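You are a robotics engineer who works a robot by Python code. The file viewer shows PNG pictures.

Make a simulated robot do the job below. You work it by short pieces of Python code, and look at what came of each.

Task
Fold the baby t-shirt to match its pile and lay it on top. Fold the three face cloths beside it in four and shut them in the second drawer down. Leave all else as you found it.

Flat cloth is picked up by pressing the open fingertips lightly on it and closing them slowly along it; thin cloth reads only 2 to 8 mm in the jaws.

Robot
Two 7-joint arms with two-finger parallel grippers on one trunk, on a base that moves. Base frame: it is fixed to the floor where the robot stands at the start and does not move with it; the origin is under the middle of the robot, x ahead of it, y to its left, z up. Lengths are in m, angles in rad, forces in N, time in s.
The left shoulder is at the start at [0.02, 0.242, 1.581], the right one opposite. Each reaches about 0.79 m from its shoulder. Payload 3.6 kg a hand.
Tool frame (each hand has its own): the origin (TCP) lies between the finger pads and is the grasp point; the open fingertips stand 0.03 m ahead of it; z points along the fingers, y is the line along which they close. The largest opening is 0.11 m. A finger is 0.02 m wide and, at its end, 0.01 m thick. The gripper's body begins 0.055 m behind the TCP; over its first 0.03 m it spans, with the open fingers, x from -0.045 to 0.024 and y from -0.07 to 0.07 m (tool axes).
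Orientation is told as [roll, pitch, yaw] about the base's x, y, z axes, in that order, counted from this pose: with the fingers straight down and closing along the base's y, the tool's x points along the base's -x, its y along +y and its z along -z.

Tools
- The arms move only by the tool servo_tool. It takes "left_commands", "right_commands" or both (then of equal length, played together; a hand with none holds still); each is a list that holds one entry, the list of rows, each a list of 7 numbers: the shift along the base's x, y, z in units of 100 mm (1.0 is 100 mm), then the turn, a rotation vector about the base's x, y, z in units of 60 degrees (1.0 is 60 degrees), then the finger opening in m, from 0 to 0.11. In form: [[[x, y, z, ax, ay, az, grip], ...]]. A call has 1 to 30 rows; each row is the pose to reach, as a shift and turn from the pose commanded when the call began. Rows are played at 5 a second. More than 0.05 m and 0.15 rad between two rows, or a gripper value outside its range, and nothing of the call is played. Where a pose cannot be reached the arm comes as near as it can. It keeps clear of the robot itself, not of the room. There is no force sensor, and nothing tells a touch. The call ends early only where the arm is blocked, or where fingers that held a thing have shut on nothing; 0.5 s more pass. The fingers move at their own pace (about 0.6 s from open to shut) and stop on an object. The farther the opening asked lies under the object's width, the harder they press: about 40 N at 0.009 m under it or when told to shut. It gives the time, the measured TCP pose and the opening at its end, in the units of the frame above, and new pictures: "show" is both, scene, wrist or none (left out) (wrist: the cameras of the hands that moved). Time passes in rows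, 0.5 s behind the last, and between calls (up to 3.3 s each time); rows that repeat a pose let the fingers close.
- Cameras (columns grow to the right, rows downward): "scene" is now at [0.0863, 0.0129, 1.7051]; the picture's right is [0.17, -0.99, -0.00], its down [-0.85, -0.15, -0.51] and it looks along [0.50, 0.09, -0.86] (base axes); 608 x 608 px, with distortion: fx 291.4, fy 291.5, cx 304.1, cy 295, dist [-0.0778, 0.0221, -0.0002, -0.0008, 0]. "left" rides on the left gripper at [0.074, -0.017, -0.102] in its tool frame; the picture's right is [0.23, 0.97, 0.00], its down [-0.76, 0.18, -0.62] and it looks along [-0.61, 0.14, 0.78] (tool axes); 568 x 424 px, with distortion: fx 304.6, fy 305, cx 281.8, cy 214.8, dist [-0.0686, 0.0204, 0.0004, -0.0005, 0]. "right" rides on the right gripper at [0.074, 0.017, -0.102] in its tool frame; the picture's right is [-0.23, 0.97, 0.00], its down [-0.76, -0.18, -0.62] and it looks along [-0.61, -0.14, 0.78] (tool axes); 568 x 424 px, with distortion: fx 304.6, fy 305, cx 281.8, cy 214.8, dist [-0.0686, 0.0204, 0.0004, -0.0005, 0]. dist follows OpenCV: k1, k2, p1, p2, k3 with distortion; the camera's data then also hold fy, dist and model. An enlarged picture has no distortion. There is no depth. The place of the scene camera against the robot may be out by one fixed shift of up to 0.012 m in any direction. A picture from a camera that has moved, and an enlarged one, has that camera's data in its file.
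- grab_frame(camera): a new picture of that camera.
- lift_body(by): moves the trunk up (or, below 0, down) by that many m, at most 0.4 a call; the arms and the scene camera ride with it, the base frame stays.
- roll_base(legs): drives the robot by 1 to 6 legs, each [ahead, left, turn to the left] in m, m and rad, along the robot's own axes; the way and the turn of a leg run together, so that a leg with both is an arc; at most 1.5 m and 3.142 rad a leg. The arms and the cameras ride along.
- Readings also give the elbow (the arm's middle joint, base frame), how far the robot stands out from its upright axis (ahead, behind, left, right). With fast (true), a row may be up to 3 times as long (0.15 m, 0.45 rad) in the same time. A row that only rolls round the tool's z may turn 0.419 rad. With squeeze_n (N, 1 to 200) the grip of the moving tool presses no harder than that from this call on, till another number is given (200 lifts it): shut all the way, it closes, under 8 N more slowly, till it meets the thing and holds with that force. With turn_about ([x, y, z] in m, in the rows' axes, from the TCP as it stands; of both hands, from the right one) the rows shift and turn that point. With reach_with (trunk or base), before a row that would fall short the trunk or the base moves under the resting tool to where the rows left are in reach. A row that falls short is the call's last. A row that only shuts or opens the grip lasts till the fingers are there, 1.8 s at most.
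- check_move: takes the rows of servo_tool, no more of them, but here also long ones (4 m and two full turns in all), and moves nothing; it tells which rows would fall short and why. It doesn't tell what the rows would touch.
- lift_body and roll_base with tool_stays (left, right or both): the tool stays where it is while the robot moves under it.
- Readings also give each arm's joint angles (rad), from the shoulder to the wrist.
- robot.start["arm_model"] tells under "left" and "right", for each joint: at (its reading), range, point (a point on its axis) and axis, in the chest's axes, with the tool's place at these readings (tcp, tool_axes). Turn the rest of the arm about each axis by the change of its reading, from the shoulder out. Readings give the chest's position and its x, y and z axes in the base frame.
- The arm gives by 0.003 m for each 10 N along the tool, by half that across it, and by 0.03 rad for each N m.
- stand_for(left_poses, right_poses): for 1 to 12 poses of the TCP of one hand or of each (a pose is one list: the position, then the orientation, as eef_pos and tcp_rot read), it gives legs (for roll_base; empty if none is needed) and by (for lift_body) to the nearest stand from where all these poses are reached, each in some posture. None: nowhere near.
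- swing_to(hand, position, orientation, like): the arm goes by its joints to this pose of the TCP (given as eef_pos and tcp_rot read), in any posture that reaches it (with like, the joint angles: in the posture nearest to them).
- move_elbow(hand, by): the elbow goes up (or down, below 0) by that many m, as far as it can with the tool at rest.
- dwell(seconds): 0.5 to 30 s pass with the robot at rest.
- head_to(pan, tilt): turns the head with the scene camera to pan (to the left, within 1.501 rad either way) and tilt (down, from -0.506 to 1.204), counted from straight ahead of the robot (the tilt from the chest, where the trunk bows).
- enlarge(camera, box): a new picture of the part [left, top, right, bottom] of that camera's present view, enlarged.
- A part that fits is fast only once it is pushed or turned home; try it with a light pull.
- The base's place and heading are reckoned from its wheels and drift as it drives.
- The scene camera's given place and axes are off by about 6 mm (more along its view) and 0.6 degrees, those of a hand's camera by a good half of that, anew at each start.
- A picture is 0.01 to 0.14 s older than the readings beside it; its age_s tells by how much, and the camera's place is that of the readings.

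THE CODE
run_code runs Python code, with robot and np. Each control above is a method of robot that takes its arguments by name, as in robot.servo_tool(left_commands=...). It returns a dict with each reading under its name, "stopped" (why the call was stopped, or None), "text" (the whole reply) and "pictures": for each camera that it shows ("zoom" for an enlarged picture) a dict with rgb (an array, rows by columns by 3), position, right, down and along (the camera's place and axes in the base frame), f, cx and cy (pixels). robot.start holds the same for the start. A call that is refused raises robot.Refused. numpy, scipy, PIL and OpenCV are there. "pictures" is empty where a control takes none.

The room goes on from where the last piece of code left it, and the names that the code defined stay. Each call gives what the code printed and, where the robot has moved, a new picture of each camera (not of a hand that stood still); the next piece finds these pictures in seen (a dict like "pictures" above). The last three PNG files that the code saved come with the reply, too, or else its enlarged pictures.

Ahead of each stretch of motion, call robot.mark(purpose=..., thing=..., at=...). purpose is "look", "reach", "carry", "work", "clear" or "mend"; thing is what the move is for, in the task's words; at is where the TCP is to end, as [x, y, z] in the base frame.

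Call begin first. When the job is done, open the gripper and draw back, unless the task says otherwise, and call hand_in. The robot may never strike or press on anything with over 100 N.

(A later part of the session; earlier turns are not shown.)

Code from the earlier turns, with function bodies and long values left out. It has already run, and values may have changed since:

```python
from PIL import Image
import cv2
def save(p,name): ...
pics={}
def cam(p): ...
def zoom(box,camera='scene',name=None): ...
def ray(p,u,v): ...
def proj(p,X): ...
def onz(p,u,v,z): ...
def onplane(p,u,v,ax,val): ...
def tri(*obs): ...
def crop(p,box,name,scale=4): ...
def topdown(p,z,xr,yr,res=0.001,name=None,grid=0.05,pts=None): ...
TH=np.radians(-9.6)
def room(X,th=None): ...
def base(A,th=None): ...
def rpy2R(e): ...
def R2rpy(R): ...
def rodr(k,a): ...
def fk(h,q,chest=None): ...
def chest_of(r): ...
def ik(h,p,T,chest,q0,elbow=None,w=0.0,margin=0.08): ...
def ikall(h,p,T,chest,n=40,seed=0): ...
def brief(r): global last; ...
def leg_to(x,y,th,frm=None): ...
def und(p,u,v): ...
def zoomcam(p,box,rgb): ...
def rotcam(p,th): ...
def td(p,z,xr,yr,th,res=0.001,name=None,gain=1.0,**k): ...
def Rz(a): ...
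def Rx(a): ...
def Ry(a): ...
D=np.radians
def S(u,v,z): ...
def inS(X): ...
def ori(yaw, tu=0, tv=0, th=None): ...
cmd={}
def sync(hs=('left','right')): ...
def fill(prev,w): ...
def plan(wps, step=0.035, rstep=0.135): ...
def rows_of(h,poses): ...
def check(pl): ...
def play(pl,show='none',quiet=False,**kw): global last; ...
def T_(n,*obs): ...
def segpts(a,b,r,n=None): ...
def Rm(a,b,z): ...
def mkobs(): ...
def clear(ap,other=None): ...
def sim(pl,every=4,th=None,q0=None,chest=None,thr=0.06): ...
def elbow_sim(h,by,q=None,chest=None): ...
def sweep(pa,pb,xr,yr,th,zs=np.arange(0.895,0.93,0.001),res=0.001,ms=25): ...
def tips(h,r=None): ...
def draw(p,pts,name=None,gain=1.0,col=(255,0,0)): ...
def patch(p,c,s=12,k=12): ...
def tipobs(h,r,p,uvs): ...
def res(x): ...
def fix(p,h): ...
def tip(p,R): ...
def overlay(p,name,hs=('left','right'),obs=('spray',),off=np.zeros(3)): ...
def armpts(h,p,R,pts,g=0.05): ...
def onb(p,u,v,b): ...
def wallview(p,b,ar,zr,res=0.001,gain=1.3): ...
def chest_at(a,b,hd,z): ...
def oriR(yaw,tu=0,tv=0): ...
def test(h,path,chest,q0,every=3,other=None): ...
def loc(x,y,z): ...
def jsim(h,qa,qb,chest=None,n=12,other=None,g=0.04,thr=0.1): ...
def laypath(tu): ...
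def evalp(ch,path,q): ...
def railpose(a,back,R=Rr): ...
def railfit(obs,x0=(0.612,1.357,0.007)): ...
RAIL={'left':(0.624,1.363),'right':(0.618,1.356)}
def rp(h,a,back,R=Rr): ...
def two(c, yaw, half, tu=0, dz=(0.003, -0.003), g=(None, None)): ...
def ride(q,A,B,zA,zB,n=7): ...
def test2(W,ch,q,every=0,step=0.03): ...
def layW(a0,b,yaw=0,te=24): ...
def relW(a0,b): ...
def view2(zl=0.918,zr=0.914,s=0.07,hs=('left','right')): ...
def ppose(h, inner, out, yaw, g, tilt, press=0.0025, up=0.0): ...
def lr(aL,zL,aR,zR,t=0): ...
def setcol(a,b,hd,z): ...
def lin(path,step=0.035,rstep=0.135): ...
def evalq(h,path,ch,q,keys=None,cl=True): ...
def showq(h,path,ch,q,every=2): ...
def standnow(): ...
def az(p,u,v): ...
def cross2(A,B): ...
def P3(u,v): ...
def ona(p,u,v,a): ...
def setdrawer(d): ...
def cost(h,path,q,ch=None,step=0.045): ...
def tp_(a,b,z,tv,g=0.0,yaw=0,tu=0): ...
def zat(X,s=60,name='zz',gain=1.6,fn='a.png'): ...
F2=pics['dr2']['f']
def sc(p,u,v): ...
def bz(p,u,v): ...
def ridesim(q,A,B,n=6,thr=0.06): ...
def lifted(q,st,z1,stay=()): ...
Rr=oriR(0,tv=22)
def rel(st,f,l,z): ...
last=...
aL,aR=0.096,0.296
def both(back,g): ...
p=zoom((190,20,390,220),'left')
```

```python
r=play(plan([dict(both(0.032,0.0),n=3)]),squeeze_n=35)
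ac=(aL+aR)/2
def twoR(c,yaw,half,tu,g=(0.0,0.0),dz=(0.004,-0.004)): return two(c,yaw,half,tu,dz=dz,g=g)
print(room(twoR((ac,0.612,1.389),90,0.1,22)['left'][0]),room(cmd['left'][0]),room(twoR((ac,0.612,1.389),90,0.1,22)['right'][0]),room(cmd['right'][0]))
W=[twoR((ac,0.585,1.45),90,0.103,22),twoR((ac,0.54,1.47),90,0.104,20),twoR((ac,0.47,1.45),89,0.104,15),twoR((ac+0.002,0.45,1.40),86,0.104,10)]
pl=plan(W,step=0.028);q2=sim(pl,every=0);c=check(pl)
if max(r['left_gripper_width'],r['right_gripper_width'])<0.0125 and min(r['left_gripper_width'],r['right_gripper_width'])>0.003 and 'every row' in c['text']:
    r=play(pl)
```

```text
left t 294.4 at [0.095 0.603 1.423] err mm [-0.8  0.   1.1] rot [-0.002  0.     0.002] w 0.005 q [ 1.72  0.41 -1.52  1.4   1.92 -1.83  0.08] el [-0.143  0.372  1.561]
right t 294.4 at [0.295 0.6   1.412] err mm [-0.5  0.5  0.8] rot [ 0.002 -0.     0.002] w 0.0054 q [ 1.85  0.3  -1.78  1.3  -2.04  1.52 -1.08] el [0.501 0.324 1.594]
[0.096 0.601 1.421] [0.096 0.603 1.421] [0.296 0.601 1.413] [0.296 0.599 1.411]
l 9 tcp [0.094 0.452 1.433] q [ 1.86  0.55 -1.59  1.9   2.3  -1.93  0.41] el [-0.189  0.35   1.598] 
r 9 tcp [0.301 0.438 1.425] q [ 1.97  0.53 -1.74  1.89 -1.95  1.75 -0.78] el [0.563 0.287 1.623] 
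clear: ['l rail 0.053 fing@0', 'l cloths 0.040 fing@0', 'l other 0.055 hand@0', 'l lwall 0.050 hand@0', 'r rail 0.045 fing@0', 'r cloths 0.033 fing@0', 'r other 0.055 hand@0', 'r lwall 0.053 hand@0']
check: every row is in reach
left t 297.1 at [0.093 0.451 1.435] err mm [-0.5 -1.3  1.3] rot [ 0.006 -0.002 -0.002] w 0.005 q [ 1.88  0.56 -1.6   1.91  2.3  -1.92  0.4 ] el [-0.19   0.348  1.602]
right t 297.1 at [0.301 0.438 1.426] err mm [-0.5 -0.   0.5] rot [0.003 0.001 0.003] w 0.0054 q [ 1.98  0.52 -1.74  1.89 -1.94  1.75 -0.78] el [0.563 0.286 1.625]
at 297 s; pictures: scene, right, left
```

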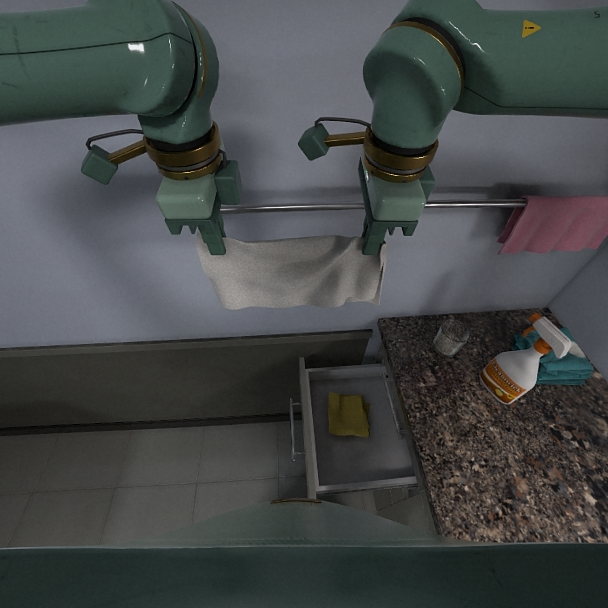

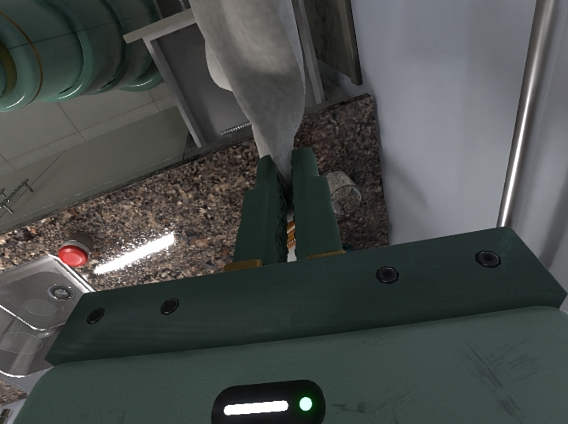

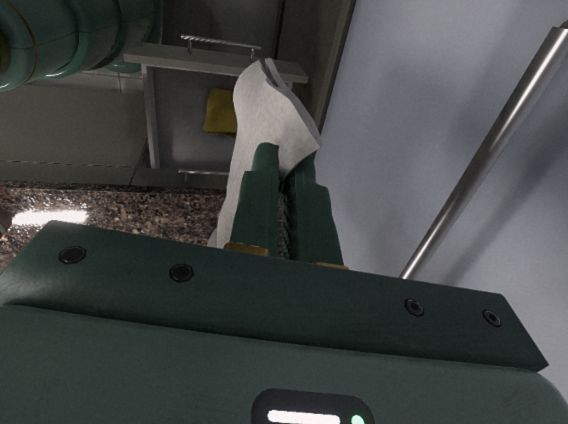

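```python
pics['pk0']=zoom((470,160,608,298),'scene');save(pics['pk0'],'a.png')
p=fix(zoom((200,30,360,190),'left'),'left');Image.fromarray(np.clip(p['rgb']*1.3,0,255).astype(np.uint8)).save('c.png');pics['gh']=p
st=standnow();q0={h:np.array(last[h+'_joint angles']) for h in ('left','right')}
q1=lifted(q0,st,1.22);DS=(0.2,-0.05,30,1.22)
ch=ridesim(q1,(*st[:3],1.22),DS,n=5)
def lay2(c,yaw,te=24,half=0.104,dz=(0.003,-0.002)):
    u=np.array([np.cos(D(yaw)),np.sin(D(yaw))]);c=np.array(c)
    def w(s,z,tu,g=(None,None)): return two((*(c+u*s),z),yaw,half,tu,dz=dz,g=g)
    L=[w(0.165,1.07,14),w(0.155,1.02,16),w(0.118,0.978,19),w(0.06,0.946,te-2),w(0.005,0.93,te)]
    R=[dict(w(-0.008,0.929,te,(0.028,0.028)),n=3),dict(w(-0.03,0.936,20),n=2),w(-0.04,0.975,10)]
    return L,R
for c_,yw in [((0.57,0.13),10),((0.575,0.13),15)]:
    L_,R_=lay2(c_,yw);test2(L_+R_,ch,q1,every=4)
```

```text
left lifted [ 2.02  0.59 -1.58  2.07  2.34 -1.93  0.53] err 0.0 el [-0.197  0.383  1.306]
right lifted [ 2.09  0.56 -1.68  2.05 -1.96  1.8  -0.67] err 0.0002 el [0.577 0.324 1.322]
[ 0.17  0.03 85.69  1.22] l [0.093 0.449 1.135] el [-0.197  0.383  1.306] {} r [0.301 0.436 1.126] el [0.577 0.324 1.322] {}
[ 0.18  0.01 71.77  1.22] l [0.203 0.436 1.135] el [-0.093  0.441  1.306] {} r [0.403 0.373 1.126] el [0.643 0.198 1.322] {}
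[ 0.19 -0.01 57.84  1.22] l [0.313 0.397 1.135] el [0.026 0.474 1.306] {} r [0.491 0.288 1.126] el [0.682 0.06  1.322] {}
[ 0.19 -0.03 43.92  1.22] l [0.414 0.335 1.135] el [0.155 0.478 1.306] {} r [0.561 0.186 1.126] el [ 0.692 -0.082  1.322] {}
[ 0.2  -0.05 30.    1.22] l [0.503 0.251 1.135] el [0.286 0.452 1.306] {} r [0.61  0.071 1.126] el [ 0.673 -0.22   1.322] {}
l 0 tcp [0.532 0.252 1.13 ] q [ 1.97  0.54 -1.56  1.97  2.29 -1.93  0.44] el [0.303 0.445 1.295] 
l 4 tcp [0.649 0.257 1.111] q [ 1.8   0.3  -1.46  1.48  2.1  -1.93 -0.01] el [0.367 0.4   1.251] 
l 8 tcp [0.696 0.258 1.052] q [ 1.64  0.2  -1.42  1.3   1.84 -1.79 -0.28] el [0.387 0.377 1.203] 
l 12 tcp [0.62  0.244 0.988] q [ 1.51  0.42 -1.5   1.78  1.59 -1.68 -0.04] el [0.337 0.425 1.163] 
l 16 tcp [0.541 0.23  0.96 ] q [ 1.43  0.57 -1.58  2.14  1.42 -1.7   0.2 ] el [0.295 0.451 1.144] 
l 20 tcp [0.512 0.225 0.967] q [ 1.47  0.6  -1.59  2.21  1.54 -1.76  0.26] el [0.291 0.457 1.155] 
l 22 tcp [0.507 0.225 1.008] q [ 1.62  0.56 -1.57  2.13  1.91 -1.83  0.23] el [0.306 0.454 1.197] 
r 0 tcp [0.629 0.069 1.122] q [ 2.09  0.58 -1.71  2.02 -1.99  1.79 -0.67] el [ 0.674 -0.226  1.319] 
r 4 tcp [0.705 0.06  1.105] q [ 2.06  0.63 -1.79  1.87 -2.07  1.77 -0.66] el [ 0.678 -0.24   1.306] 
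r 8 tcp [0.733 0.053 1.047] q [ 1.94  0.65 -1.84  1.85 -2.2   1.67 -0.51] el [ 0.685 -0.242  1.274] 
r 12 tcp [0.656 0.04  0.983] q [ 1.84  0.62 -1.93  2.16 -2.49  1.68 -0.12] el [ 0.689 -0.23   1.246] 
r 16 tcp [0.577 0.026 0.955] q [ 1.78  0.47 -2.01  2.36 -2.71  1.83  0.17] el [ 0.687 -0.184  1.23 ] 
r 20 tcp [0.548 0.021 0.962] q [ 1.77  0.46 -1.96  2.41 -2.64  1.86  0.2 ] el [ 0.687 -0.179  1.227] 
r 22 tcp [0.543 0.02  1.002] q [ 1.8   0.56 -1.78  2.38 -2.34  1.82  0.05] el [ 0.689 -0.209  1.24 ] 
clear: ['l cab 0.044 fing@18', 'l other 0.058 hand@3', 'r timer 0.051 hand@14', 'r cab 0.042 fing@18', 'r other 0.058 hand@3']
l 0 tcp [0.531 0.254 1.13 ] q [ 1.98  0.55 -1.56  1.97  2.29 -1.93  0.45] el [0.301 0.446 1.295] 
l 4 tcp [0.644 0.265 1.111] q [ 1.81  0.32 -1.47  1.5   2.1  -1.93  0.05] el [0.362 0.405 1.254] 
l 8 tcp [0.69  0.268 1.052] q [ 1.65  0.23 -1.44  1.33  1.85 -1.79 -0.18] el [0.382 0.385 1.207] 
l 12 tcp [0.614 0.248 0.988] q [ 1.53  0.43 -1.54  1.8   1.6  -1.69  0.08] el [0.336 0.427 1.169] 
l 16 tcp [0.537 0.228 0.96 ] q [ 1.47  0.55 -1.63  2.15  1.43 -1.74  0.34] el [0.303 0.448 1.153] 
l 20 tcp [0.509 0.22  0.967] q [ 1.51  0.57 -1.64  2.22  1.55 -1.78  0.41] el [0.3   0.453 1.163] 
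l 22 tcp [0.504 0.219 1.008] q [ 1.65  0.54 -1.6   2.15  1.91 -1.83  0.35] el [0.311 0.451 1.203] 
r 0 tcp [0.63  0.071 1.122] q [ 2.08  0.58 -1.71  2.01 -1.98  1.79 -0.68] el [ 0.674 -0.225  1.318] 
r 4 tcp [0.713 0.071 1.105] q [ 2.05  0.61 -1.79  1.81 -2.05  1.74 -0.74] el [ 0.678 -0.232  1.305] 
r 8 tcp [0.744 0.068 1.047] q [ 1.93  0.62 -1.84  1.78 -2.18  1.63 -0.62] el [ 0.686 -0.232  1.272] 
r 12 tcp [0.668 0.047 0.983] q [ 1.83  0.63 -1.93  2.11 -2.47  1.62 -0.23] el [ 0.689 -0.233  1.244] 
r 16 tcp [0.591 0.027 0.955] q [ 1.78  0.53 -2.01  2.35 -2.71  1.77  0.07] el [ 0.689 -0.202  1.229] 
r 20 tcp [0.563 0.019 0.962] q [ 1.78  0.52 -1.97  2.4  -2.64  1.8   0.09] el [ 0.689 -0.199  1.229] 
r 22 tcp [0.558 0.018 1.002] q [ 1.82  0.6  -1.8   2.37 -2.32  1.76 -0.07] el [ 0.689 -0.224  1.244] 
clear: ['l spray 0.061 hand@6', 'l cab 0.045 fing@18', 'l other 0.060 hand@3', 'r timer 0.043 hand@15', 'r cab 0.047 fing@19', 'r other 0.060 hand@3']
at 299 s; pictures: a.png, c.png
```

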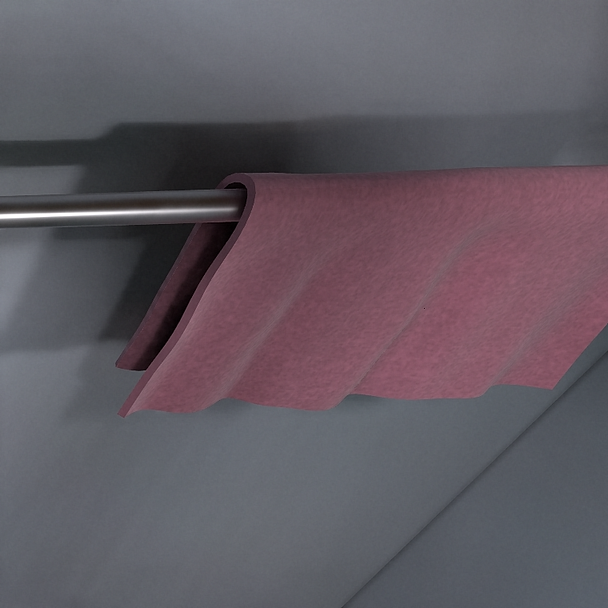

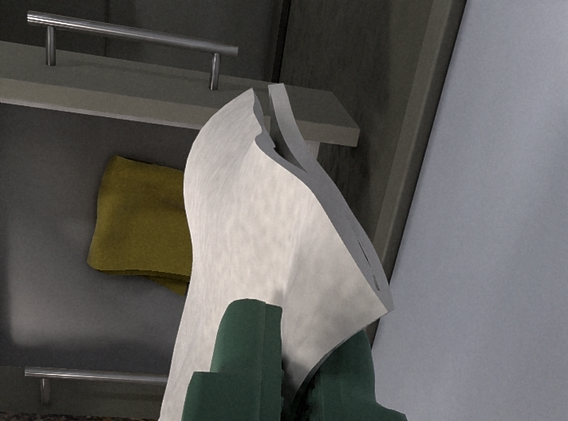

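```python
r=robot.lift_body(by=-0.30);last=r;sync();print(r['stopped'],standnow(),r['left_gripper_width'],r['right_gripper_width'],room(r['left_eef_pos']),room(r['right_eef_pos']))
if not r['stopped'] and abs(standnow()[3]-1.22)<0.02:
    P_=Rm(DS[0],DS[1],0);r=robot.roll_base(legs=[leg_to(P_[0],P_[1],TH+D(DS[2]))]);last=r;sync();print(r['stopped'],standnow());setcol(*standnow())
    save(r['pictures']['scene'],'a.png')
    L_,R_=lay2((0.57,0.135),10)
    pl=plan(L_+R_,step=0.03);sim(pl,every=0);check(pl)
```

```text
None (0.1701, 0.0295, 85.68879519337332, 1.218) 0.005 0.0054 [0.093 0.451 1.136] [0.3   0.438 1.127]
None (0.204, -0.0512, 30.79943841984046, 1.2179)
l 23 tcp [0.507 0.23  1.008] q [ 1.78  0.54 -1.73  2.11  1.9  -1.64  0.15] el [0.302 0.453 1.234] 
r 23 tcp [0.543 0.025 1.002] q [ 1.81  0.56 -1.79  2.38 -2.32  1.8   0.06] el [ 0.689 -0.203  1.242] 
clear: ['l cab 0.044 fing@19', 'l other 0.057 hand@3', 'r timer 0.055 hand@15', 'r cab 0.041 fing@19', 'r other 0.057 hand@3']
check: every row is in reach
at 306 s; pictures: scene, right, left, a.png
```

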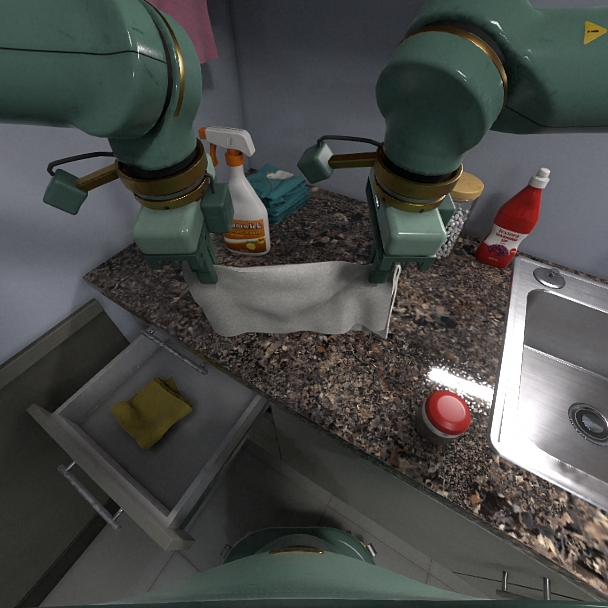

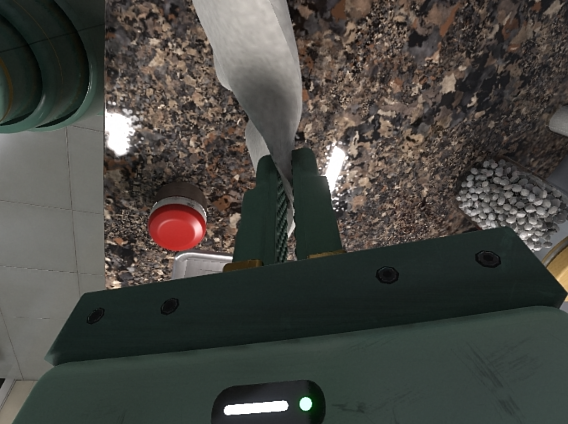

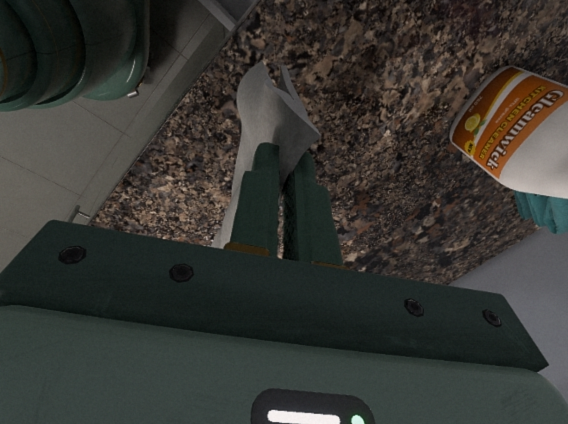

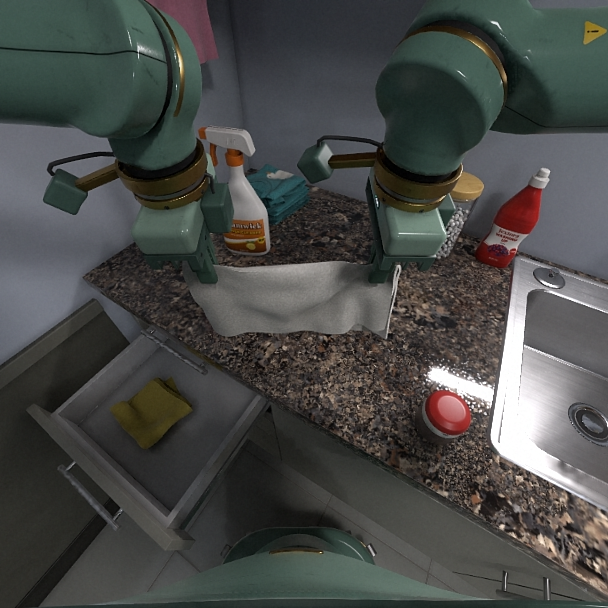

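```python
p=zoom((320,245,420,345),'scene');Image.fromarray(np.clip(p['rgb']*1.4,0,255).astype(np.uint8)).save('a.png')
p=fix(zoom((200,40,360,200),'left'),'left');Image.fromarray(np.clip(p['rgb']*2.0,0,255).astype(np.uint8)).save('c.png')
def layA(c,yaw,te=-10,half=0.104,dz=(0.003,-0.002)):
    u=np.array([np.cos(D(yaw)),np.sin(D(yaw))]);c=np.array(c)
    def w(s,z,tu,g=(None,None)): return two((*(c+u*s),z),yaw,half,tu,dz=dz,g=g)
    L=[w(-0.15,1.065,0),w(-0.145,1.02,-4),w(-0.112,0.978,te*0.7),w(-0.058,0.946,te),w(-0.005,0.928,te)]
    R=[dict(w(0.008,0.926,te,(0.028,0.028)),n=3),dict(w(0.03,0.93,te*0.6),n=2),w(0.035,0.975,0)]
    return L,R
for c_,yw,te in [((0.67,0.12),10,-10),((0.66,0.10),10,-15),((0.66,0.10),20,-20)]:
    L2,R2_=layA(c_,yw,te);pl=plan(L2+R2_,step=0.03);sim(pl,every=0);check(pl)
```

```text
l 19 tcp [0.686 0.229 1.008] q [ 1.7  -0.   -1.66  0.97  2.2  -1.82 -0.39] el [0.414 0.325 1.216] 
r 19 tcp [0.723 0.024 1.003] q [ 1.84  0.73 -1.85  1.77 -1.99  1.65 -0.69] el [ 0.688 -0.259  1.246] 
clear: ['l other 0.057 wrist@1', 'r timer 0.043 fing@8', 'r other 0.057 hand@1']
check: every row is in reach
l 20 tcp [0.676 0.208 1.008] q [ 1.73  0.   -1.7   1.07  2.22 -1.78 -0.32] el [0.413 0.326 1.223] 
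r 20 tcp [0.713 0.004 1.003] q [ 1.85  0.8  -1.85  1.86 -2.01  1.65 -0.67] el [ 0.685 -0.28   1.246] 
clear: ['l other 0.058 wrist@2', 'r timer 0.024 fing@9', 'r other 0.058 hand@2']
check: every row is in reach
l 20 tcp [0.657 0.21  1.008] q [ 1.77  0.06 -1.76  1.21  2.24 -1.71 -0.11] el [0.404 0.344 1.235] 
r 20 tcp [0.729 0.014 1.003] q [ 1.87  0.76 -1.88  1.77 -1.97  1.63 -0.88] el [ 0.686 -0.266  1.25 ] 
clear: ['r timer 0.018 fing@8']
check: every row is in reach
at 306 s; pictures: scene, a.png, c.png
```

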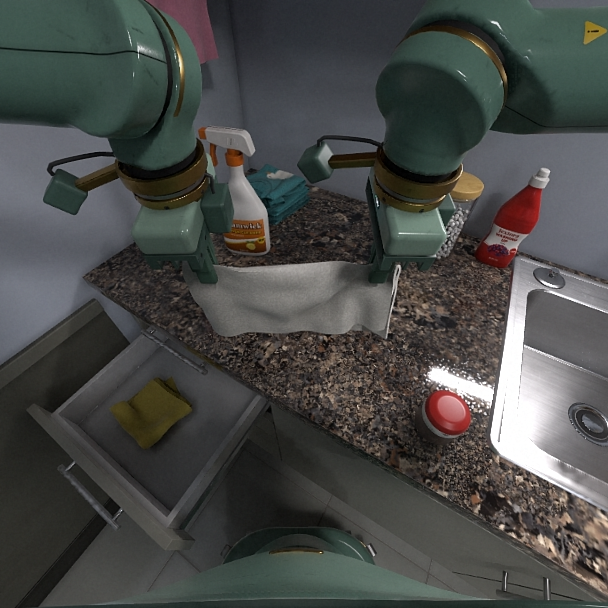

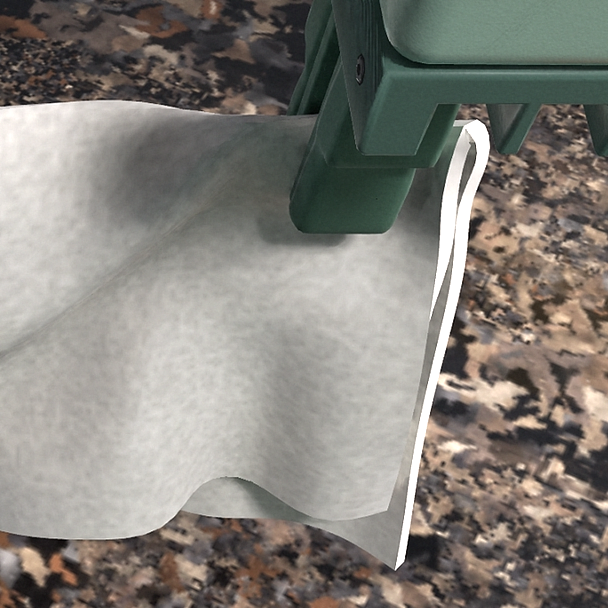

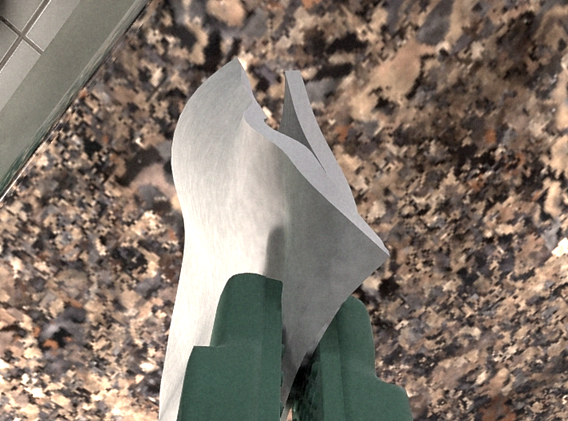

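```python
L2,R2_=layA((0.672,0.145),8,-13)
pl=plan(L2+R2_,step=0.03);sim(pl,every=0);c=check(pl)
if 'every row' in c['text']:
    robot.mark(purpose='carry',thing='grey face cloth',at=[float(x) for x in L2[-1]['left'][0]])
    r=play(plan(L2,step=0.026))
    p=robot.grab_frame(camera='scene')['pictures']['scene'];td(p,0.917,(0.46,0.74),(-0.04,0.34),TH,res=0.0005,name='a.png',grid=0.02)
```

```text
l 19 tcp [0.692 0.253 1.008] q [ 1.71  0.   -1.68  0.9   2.21 -1.81 -0.51] el [0.413 0.327 1.217] 
r 19 tcp [0.721 0.047 1.003] q [ 1.83  0.66 -1.83  1.71 -1.98  1.65 -0.65] el [ 0.69  -0.236  1.245] 
clear: ['l spray 0.050 hand@17', 'l other 0.057 wrist@1', 'r other 0.057 hand@1']
check: every row is in reach
left t 310.2 at [0.66  0.247 0.96 ] err mm [ 0.3 -0.8  0.1] rot [ 0.003 -0.002  0.004] w 0.005 q [ 1.61 -0.06 -1.7   0.77  2.35 -2.   -0.48] el [0.42  0.307 1.187]
right t 310.2 at [0.689 0.042 0.955] err mm [ 0.4 -0.2  0.2] rot [ 0.002  0.002 -0.   ] w 0.0056 q [ 1.69  0.65 -1.81  1.64 -1.86  1.65 -0.72] el [ 0.691 -0.231  1.209]
at 310 s; pictures: scene, right, left, a.png
```

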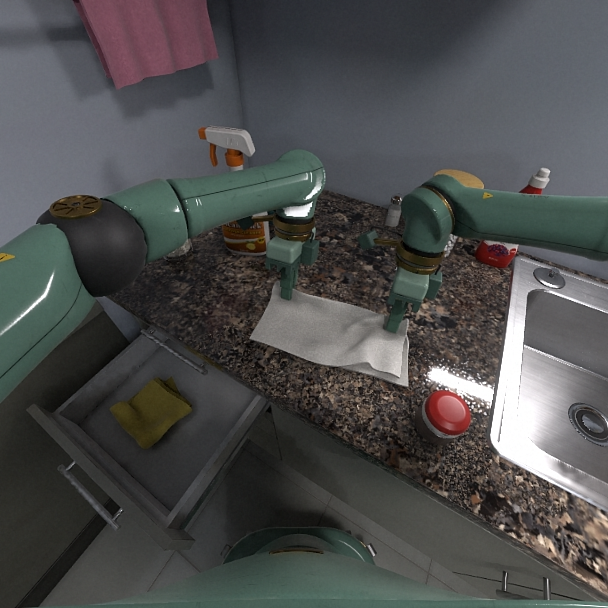

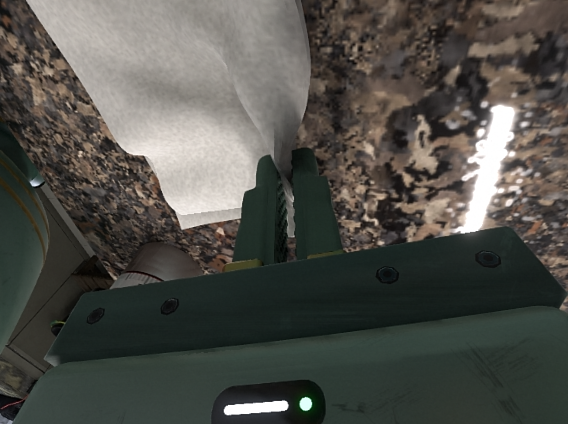

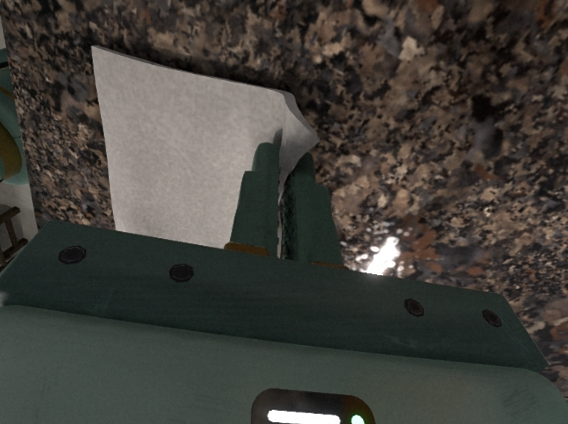

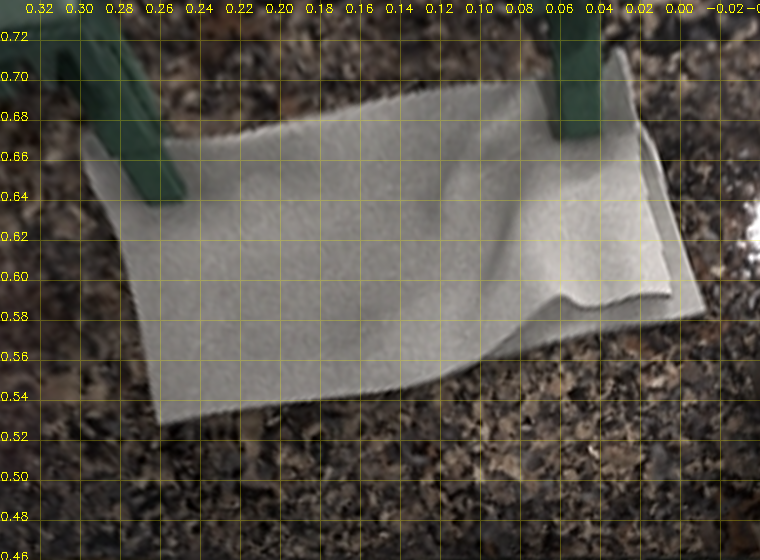

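```python
robot.mark(purpose='clear',thing='grey face cloth',at=[float(x) for x in R2_[-1]['left'][0]])
r=play(plan(R2_,step=0.03),quiet=True)
Rv=oriR(11)
W=[{'left':(Rm(0.67,0.22,1.025),oriR(-55),0.05),'right':(Rm(0.69,-0.06,1.06),oriR(-75),0.044)},{'left':(Rm(0.63,0.137,1.005),Rv,0.06),'right':(Rm(0.665,-0.13,1.075),oriR(-65),0.044)}]
pl=plan(W,step=0.04,rstep=0.14);sim(pl,every=0);c=check(pl)
if 'every row' in c['text'] and not r['bad']:
    robot.mark(purpose='reach',thing='grey face cloth',at=[float(x) for x in Rm(0.63,0.137,0.945)])
    r=play(pl)
    w2=fix(robot.grab_frame(camera='left')['pictures']['left'],'left')
    td(w2,0.917,(0.50,0.76),(-0.06,0.34),TH,res=0.0005,name='b.png',grid=0.02,pts=[room(t) for t in tips('left')])
    p=robot.grab_frame(camera='scene')['pictures']['scene'];td(p,0.917,(0.50,0.76),(-0.06,0.34),TH,res=0.0005,name='a.png',grid=0.02)
```

```text
l 12 tcp [0.63  0.137 1.005] q [ 1.95 -0.06 -1.99  1.37  2.35 -1.45  1.37] el [0.414 0.307 1.284] 
r 12 tcp [ 0.665 -0.13   1.075] q [ 2.16  1.27 -1.9   2.28 -2.01  1.91 -1.1 ] el [ 0.623 -0.416  1.261] 
clear: []
check: every row is in reach
left t 315.3 at [0.63  0.136 1.005] err mm [-0.2 -1.3  0. ] rot [0.    0.    0.002] w 0.0604 q [ 1.98 -0.07 -2.02  1.37  2.38 -1.41  1.36] el [0.413 0.303 1.291]
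right t 315.3 at [ 0.665 -0.131  1.075] err mm [ 0.  -0.7 -0.3] rot [ 0.003  0.001 -0.003] w 0.0437 q [ 2.14  1.27 -1.88  2.28 -2.01  1.92 -1.1 ] el [ 0.621 -0.418  1.258]
at 315 s; pictures: scene, right, left, b.png, a.png
```

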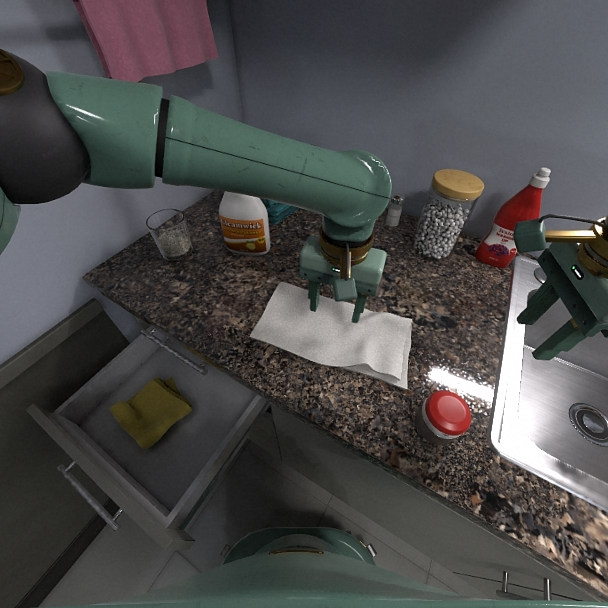

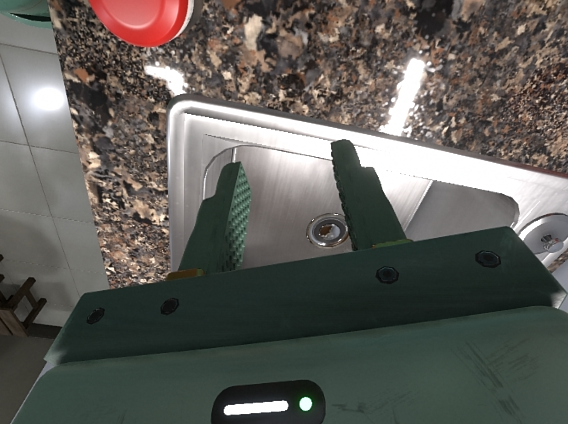

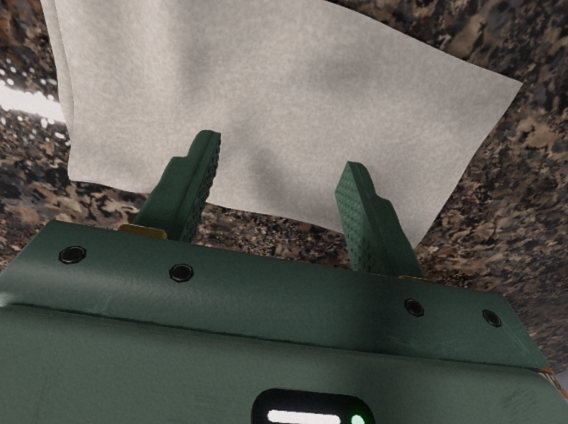

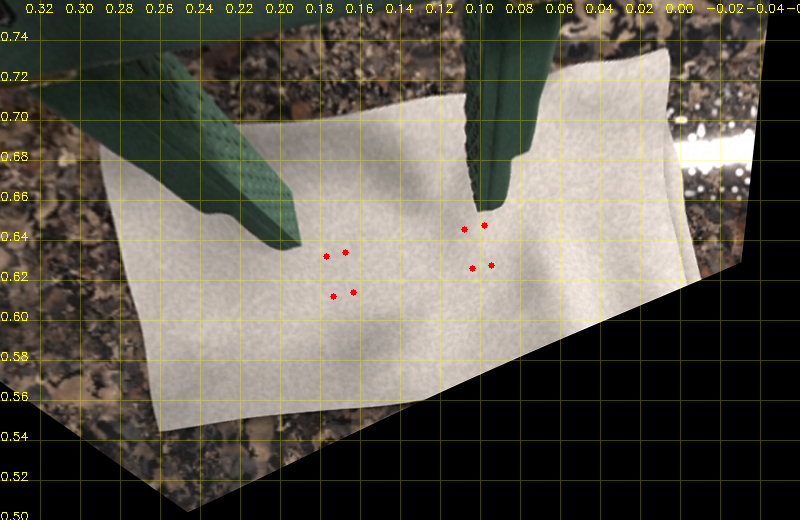

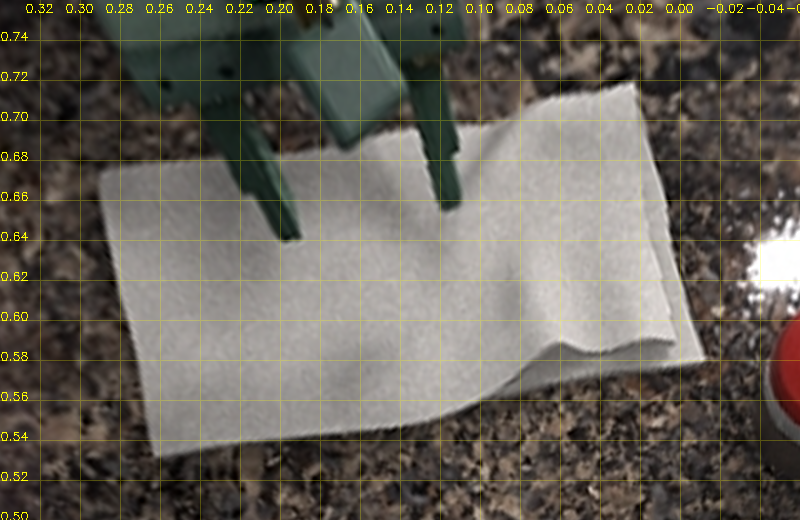

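```python
Rv=oriR(10);pc=Rm(0.645,0.131,0.9448)
robot.mark(purpose='reach',thing='grey face cloth',at=[float(x) for x in pc])
r=play(plan([{'left':(pc+[0,0,0.015],Rv,0.06),'n':2},{'left':(pc,Rv,0.06),'n':2}]))
e=r['left_eef_pos'][2]-pc[2];print(e)
if e<0.0015: pc[2]-=0.003
elif e>0.005: pc[2]+=e-0.0035
robot.mark(purpose='work',thing='grey face cloth',at=[float(x) for x in pc])
r=play(plan([{'left':(pc,Rv,0.055),'n':1},{'left':(pc,Rv,0.015),'n':8},{'left':(pc,Rv,0.0),'n':2},{'left':(pc,Rv,0.0),'n':1}]),squeeze_n=40)
```

```text
left t 316.8 at [0.645 0.129 0.949] err mm [ 0.5 -1.7  3.9] rot [-0.002 -0.002 -0.002] w 0.0567 q [ 1.84 -0.14 -2.05  1.23  2.28 -1.36  1.29] el [0.427 0.287 1.246]
0.0039000000000000146
left t 326.3 at [0.645 0.13  0.949] err mm [ 0.4 -1.2  3.7] rot [-0.002  0.002  0.002] w 0.0093 q [ 1.84 -0.14 -2.05  1.23  2.28 -1.37  1.29] el [0.427 0.287 1.245]
at 326 s; pictures: scene, left
```

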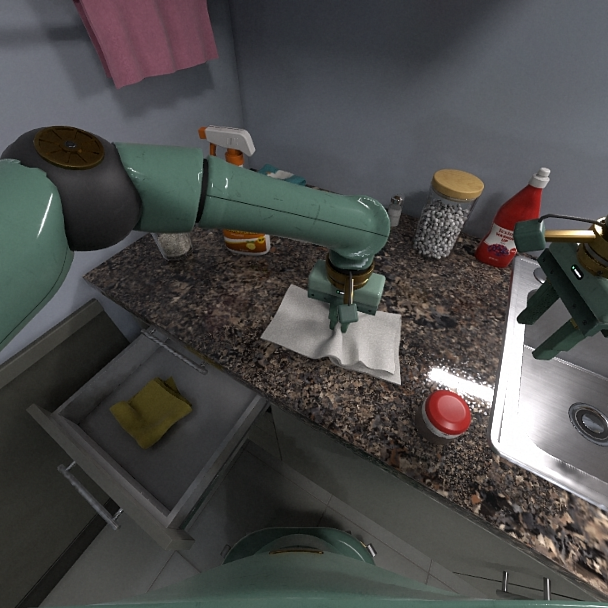

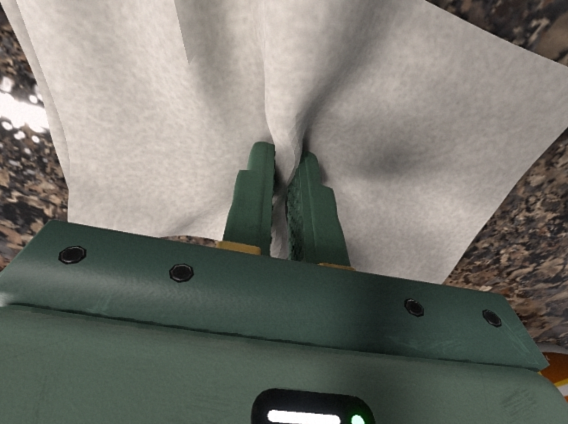

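```python
pu=Rm(0.62,0.135,1.10)
robot.mark(purpose='work',thing='grey face cloth',at=[float(x) for x in pu])
r=play(plan([{'left':(pc+[0,0,0.03],Rv,0.0),'n':2},{'left':(pu,Rv,0.0),'step':0.022}]))
zat(pu-[0,0,0.09],s=70,gain=1.2)
A_=0.378
Wc=[{'left':(Rm(0.50,0.20,1.10),oriR(6),0.0)},{'left':(Rm(0.41,0.29,1.085),oriR(0,tv=-5),0.0)},{'left':tp_(0.37,0.32,0.97,-18)},{'left':tp_(0.37,0.32,0.86,-30)},{'left':tp_(A_,0.315,0.795,-35)}]
Wl=[{'left':tp_(A_,0.275,0.785,-38)},{'left':tp_(A_,0.275,0.755,-38)},{'left':tp_(A_,0.29,0.725,-38)},{'left':tp_(A_,0.318,0.697,-38)},{'left':tp_(A_,0.353,0.675,-38)},{'left':tp_(A_,0.385,0.663,-38)},{'left':tp_(A_,0.40,0.66,-38)},{'left':tp_(A_,0.425,0.685,-38,0.03)}]
pl=plan(Wc+Wl,step=0.035);sim(pl,every=3);check(pl)
```

```text
left t 328.5 at [0.62  0.134 1.101] err mm [ 0.2 -1.4  0.8] rot [-0.002  0.004  0.002] w 0.0089 q [ 2.15 -0.03 -1.92  1.39  2.58 -1.59  1.38] el [0.393 0.305 1.344]
l 0 tcp [0.59  0.151 1.1  ] q [ 2.18  0.08 -1.93  1.57  2.53 -1.55  1.4 ] el [0.374 0.333 1.354] 
l 3 tcp [0.5 0.2 1.1] q [ 2.27  0.38 -1.95  1.99  2.45 -1.48  1.43] el [0.306 0.4   1.369] 
l 6 tcp [0.432 0.268 1.089] q [ 2.26  0.74 -1.99  2.22  2.39 -1.52  1.26] el [0.218 0.465 1.34 ] 
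l 9 tcp [0.383 0.316 1.027] q [ 2.09  1.08 -2.04  2.28  2.27 -1.46  0.98] el [0.136 0.499 1.269] 
l 12 tcp [0.37  0.332 0.942] q [ 1.82  1.16 -2.08  2.14  2.17 -1.25  0.63] el [0.117 0.504 1.22 ] 
l 15 tcp [0.374 0.334 0.853] q [ 1.54  1.07 -2.07  1.89  2.24 -1.05  0.26] el [0.143 0.501 1.175] 
l 18 tcp [0.378 0.293 0.809] q [ 1.38  0.96 -2.04  1.8   2.27 -0.92  0.14] el [0.169 0.493 1.141] 
l 21 tcp [0.378 0.323 0.735] q [ 1.18  0.86 -1.97  1.48  2.39 -0.94 -0.12] el [0.183 0.475 1.096] 
l 24 tcp [0.378 0.371 0.699] q [ 1.08  0.78 -1.89  1.17  2.55 -1.09 -0.32] el [0.193 0.461 1.069] 
l 27 tcp [0.378 0.431 0.696] q [ 1.05  0.72 -1.83  0.85  2.7  -1.32 -0.43] el [0.206 0.451 1.058] 
l 28 tcp [0.378 0.444 0.709] q [ 1.07  0.74 -1.83  0.85  2.72 -1.36 -0.42] el [0.204 0.456 1.065] 
clear: ['l cloths 0.042 upper@12', 'l h1 0.047 wrist@25', 'l drawer 0.039 fing@20', 'l counter 0.047 wrist@21']
check: every row is in reach
at 329 s; pictures: scene, left, a.png
```

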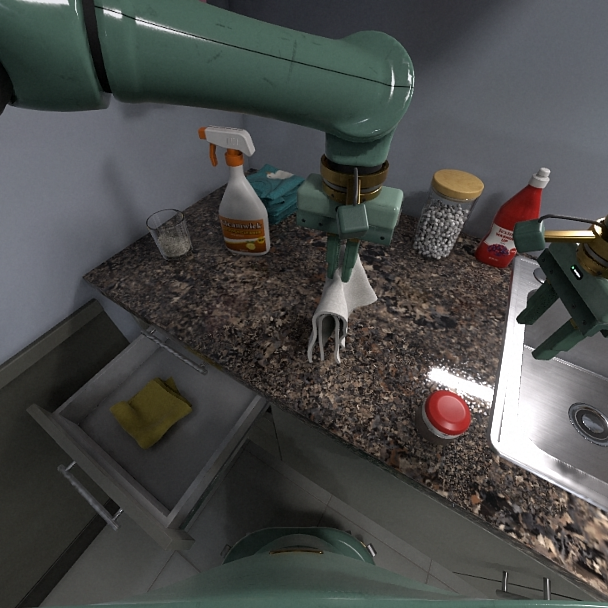

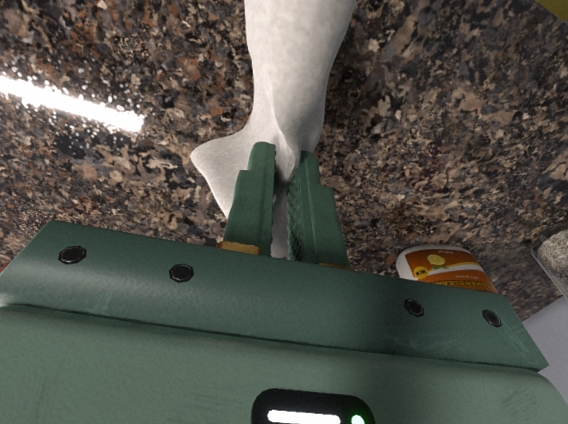

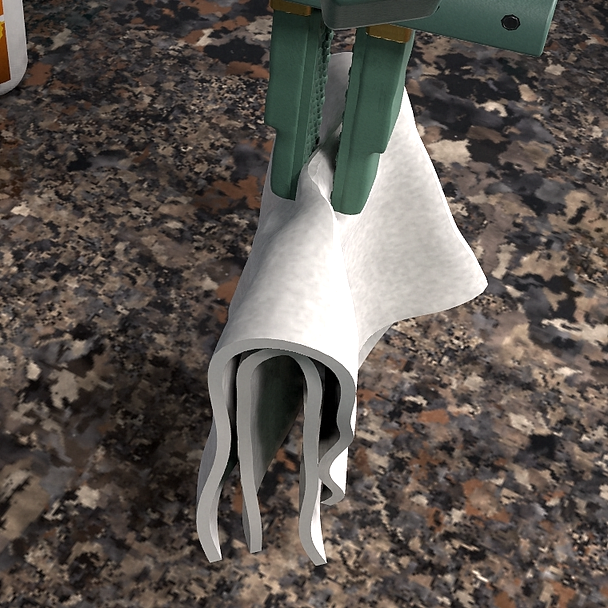

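```python
robot.mark(purpose='carry',thing='grey face cloth',at=[float(x) for x in tp_(A_,0.40,0.66,-38)[0]])
r=play(plan(Wc[:-1]+[{'left':tp_(A_,0.29,0.79,-36)}],step=0.035))
z=zat(Rm(0.385,0.30,0.72),s=75,gain=1.4)
w=fix(robot.grab_frame(camera='left')['pictures']['left'],'left')
Image.fromarray(cv2.resize(np.clip(w['rgb']*1.6,0,255).astype(np.uint8),None,fx=1.5,fy=1.5)).save('w.png')
```

```text
left t 333.3 at [0.379 0.306 0.815] err mm [ 0.5 -1.6  0.6] rot [ 0.003 -0.003 -0.003] w 0.0085 q [ 1.4   0.98 -2.04  1.81  2.24 -0.95  0.18] el [0.164 0.494 1.148]
at 334 s; pictures: scene, left, a.png, w.png
```

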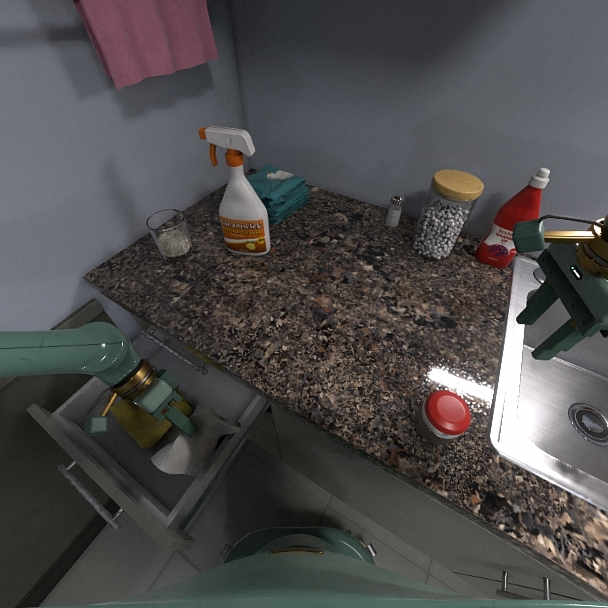

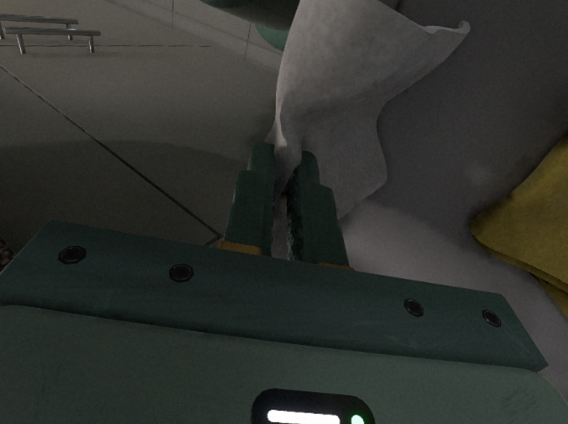

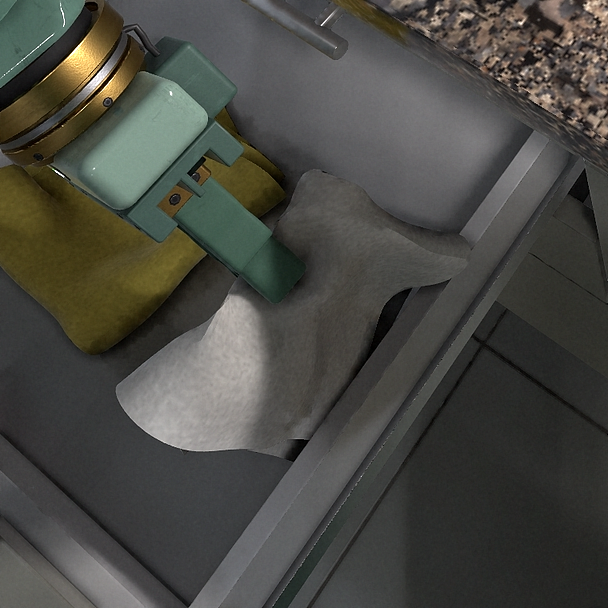

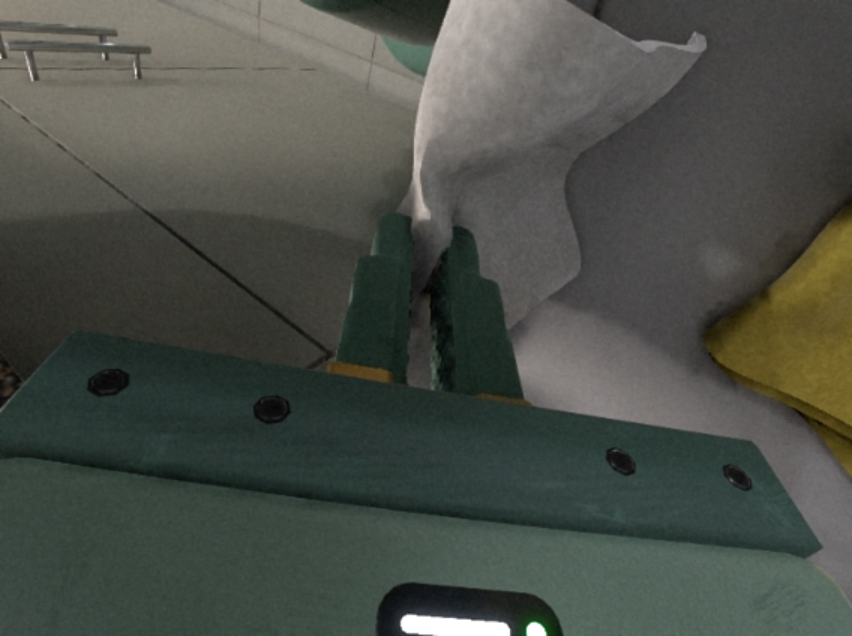

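```python
tp0=Rm(0.379,0.289,0.79)
for uv in [(468,28),(386,183),(381,115)]:
    for zz in (0.65,0.67,0.69): 
        X=onz(w,*uv,zz);print(uv,room(X),'dist from tips %.3f'%np.linalg.norm(X-tp0),'scene px',np.round(proj(z,X)[0]-np.array([29,-23])*z['f']/F2))
print('yellow corner',room(onz(w,471,228,0.635)))
```

```text
(468, 28) [0.301 0.321 0.65 ] dist from tips 0.164 scene px [212. 446.]
(468, 28) [0.301 0.323 0.67 ] dist from tips 0.147 scene px [198. 436.]
(468, 28) [0.302 0.326 0.69 ] dist from tips 0.132 scene px [182. 425.]
(386, 183) [0.427 0.319 0.65 ] dist from tips 0.151 scene px [369. 247.]
(386, 183) [0.418 0.321 0.67 ] dist from tips 0.130 scene px [348. 247.]
(386, 183) [0.408 0.324 0.69 ] dist from tips 0.110 scene px [325. 248.]
(381, 115) [0.375 0.29  0.65 ] dist from tips 0.140 scene px [346. 352.]
(381, 115) [0.37  0.295 0.67 ] dist from tips 0.120 scene px [325. 347.]
(381, 115) [0.364 0.3   0.69 ] dist from tips 0.102 scene px [303. 341.]
yellow corner [0.434 0.399 0.635]
at 334 s; pictures: none, as the robot has not moved
```

```python
A_=0.382
Wl=[{'left':tp_(A_,0.255,0.775,-38)},{'left':tp_(A_,0.255,0.75,-38)},{'left':tp_(A_,0.28,0.735,-38)},{'left':tp_(A_,0.312,0.716,-38)},{'left':tp_(A_,0.345,0.693,-38)},{'left':tp_(A_,0.378,0.674,-38)},{'left':tp_(A_,0.402,0.665,-38)}]
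pl=plan(Wl,step=0.02);sim(pl,every=0);r=play(pl)
z=zat(Rm(0.385,0.35,0.64),s=65,gain=1.4)
w=fix(robot.grab_frame(camera='left')['pictures']['left'],'left')
Image.fromarray(cv2.resize(np.clip(w['rgb']*1.6,0,255).astype(np.uint8),None,fx=1.5,fy=1.5)).save('w.png')
```

```text
l 14 tcp [0.382 0.42  0.689] q [ 1.03  0.7  -1.82  0.85  2.68 -1.3  -0.42] el [0.209 0.446 1.052] 
clear: ['l h1 0.043 wrist@11', 'l drawer 0.040 fing@4', 'l counter 0.043 wrist@3']
left t 337.2 at [0.382 0.419 0.689] err mm [-0.2 -1.6  0.1] rot [ 0.    -0.    -0.003] w 0.0085 q [ 0.94  0.71 -1.59  0.86  2.52 -1.37 -0.34] el [0.196 0.441 1.04 ]
at 337 s; pictures: scene, left, a.png, w.png
```

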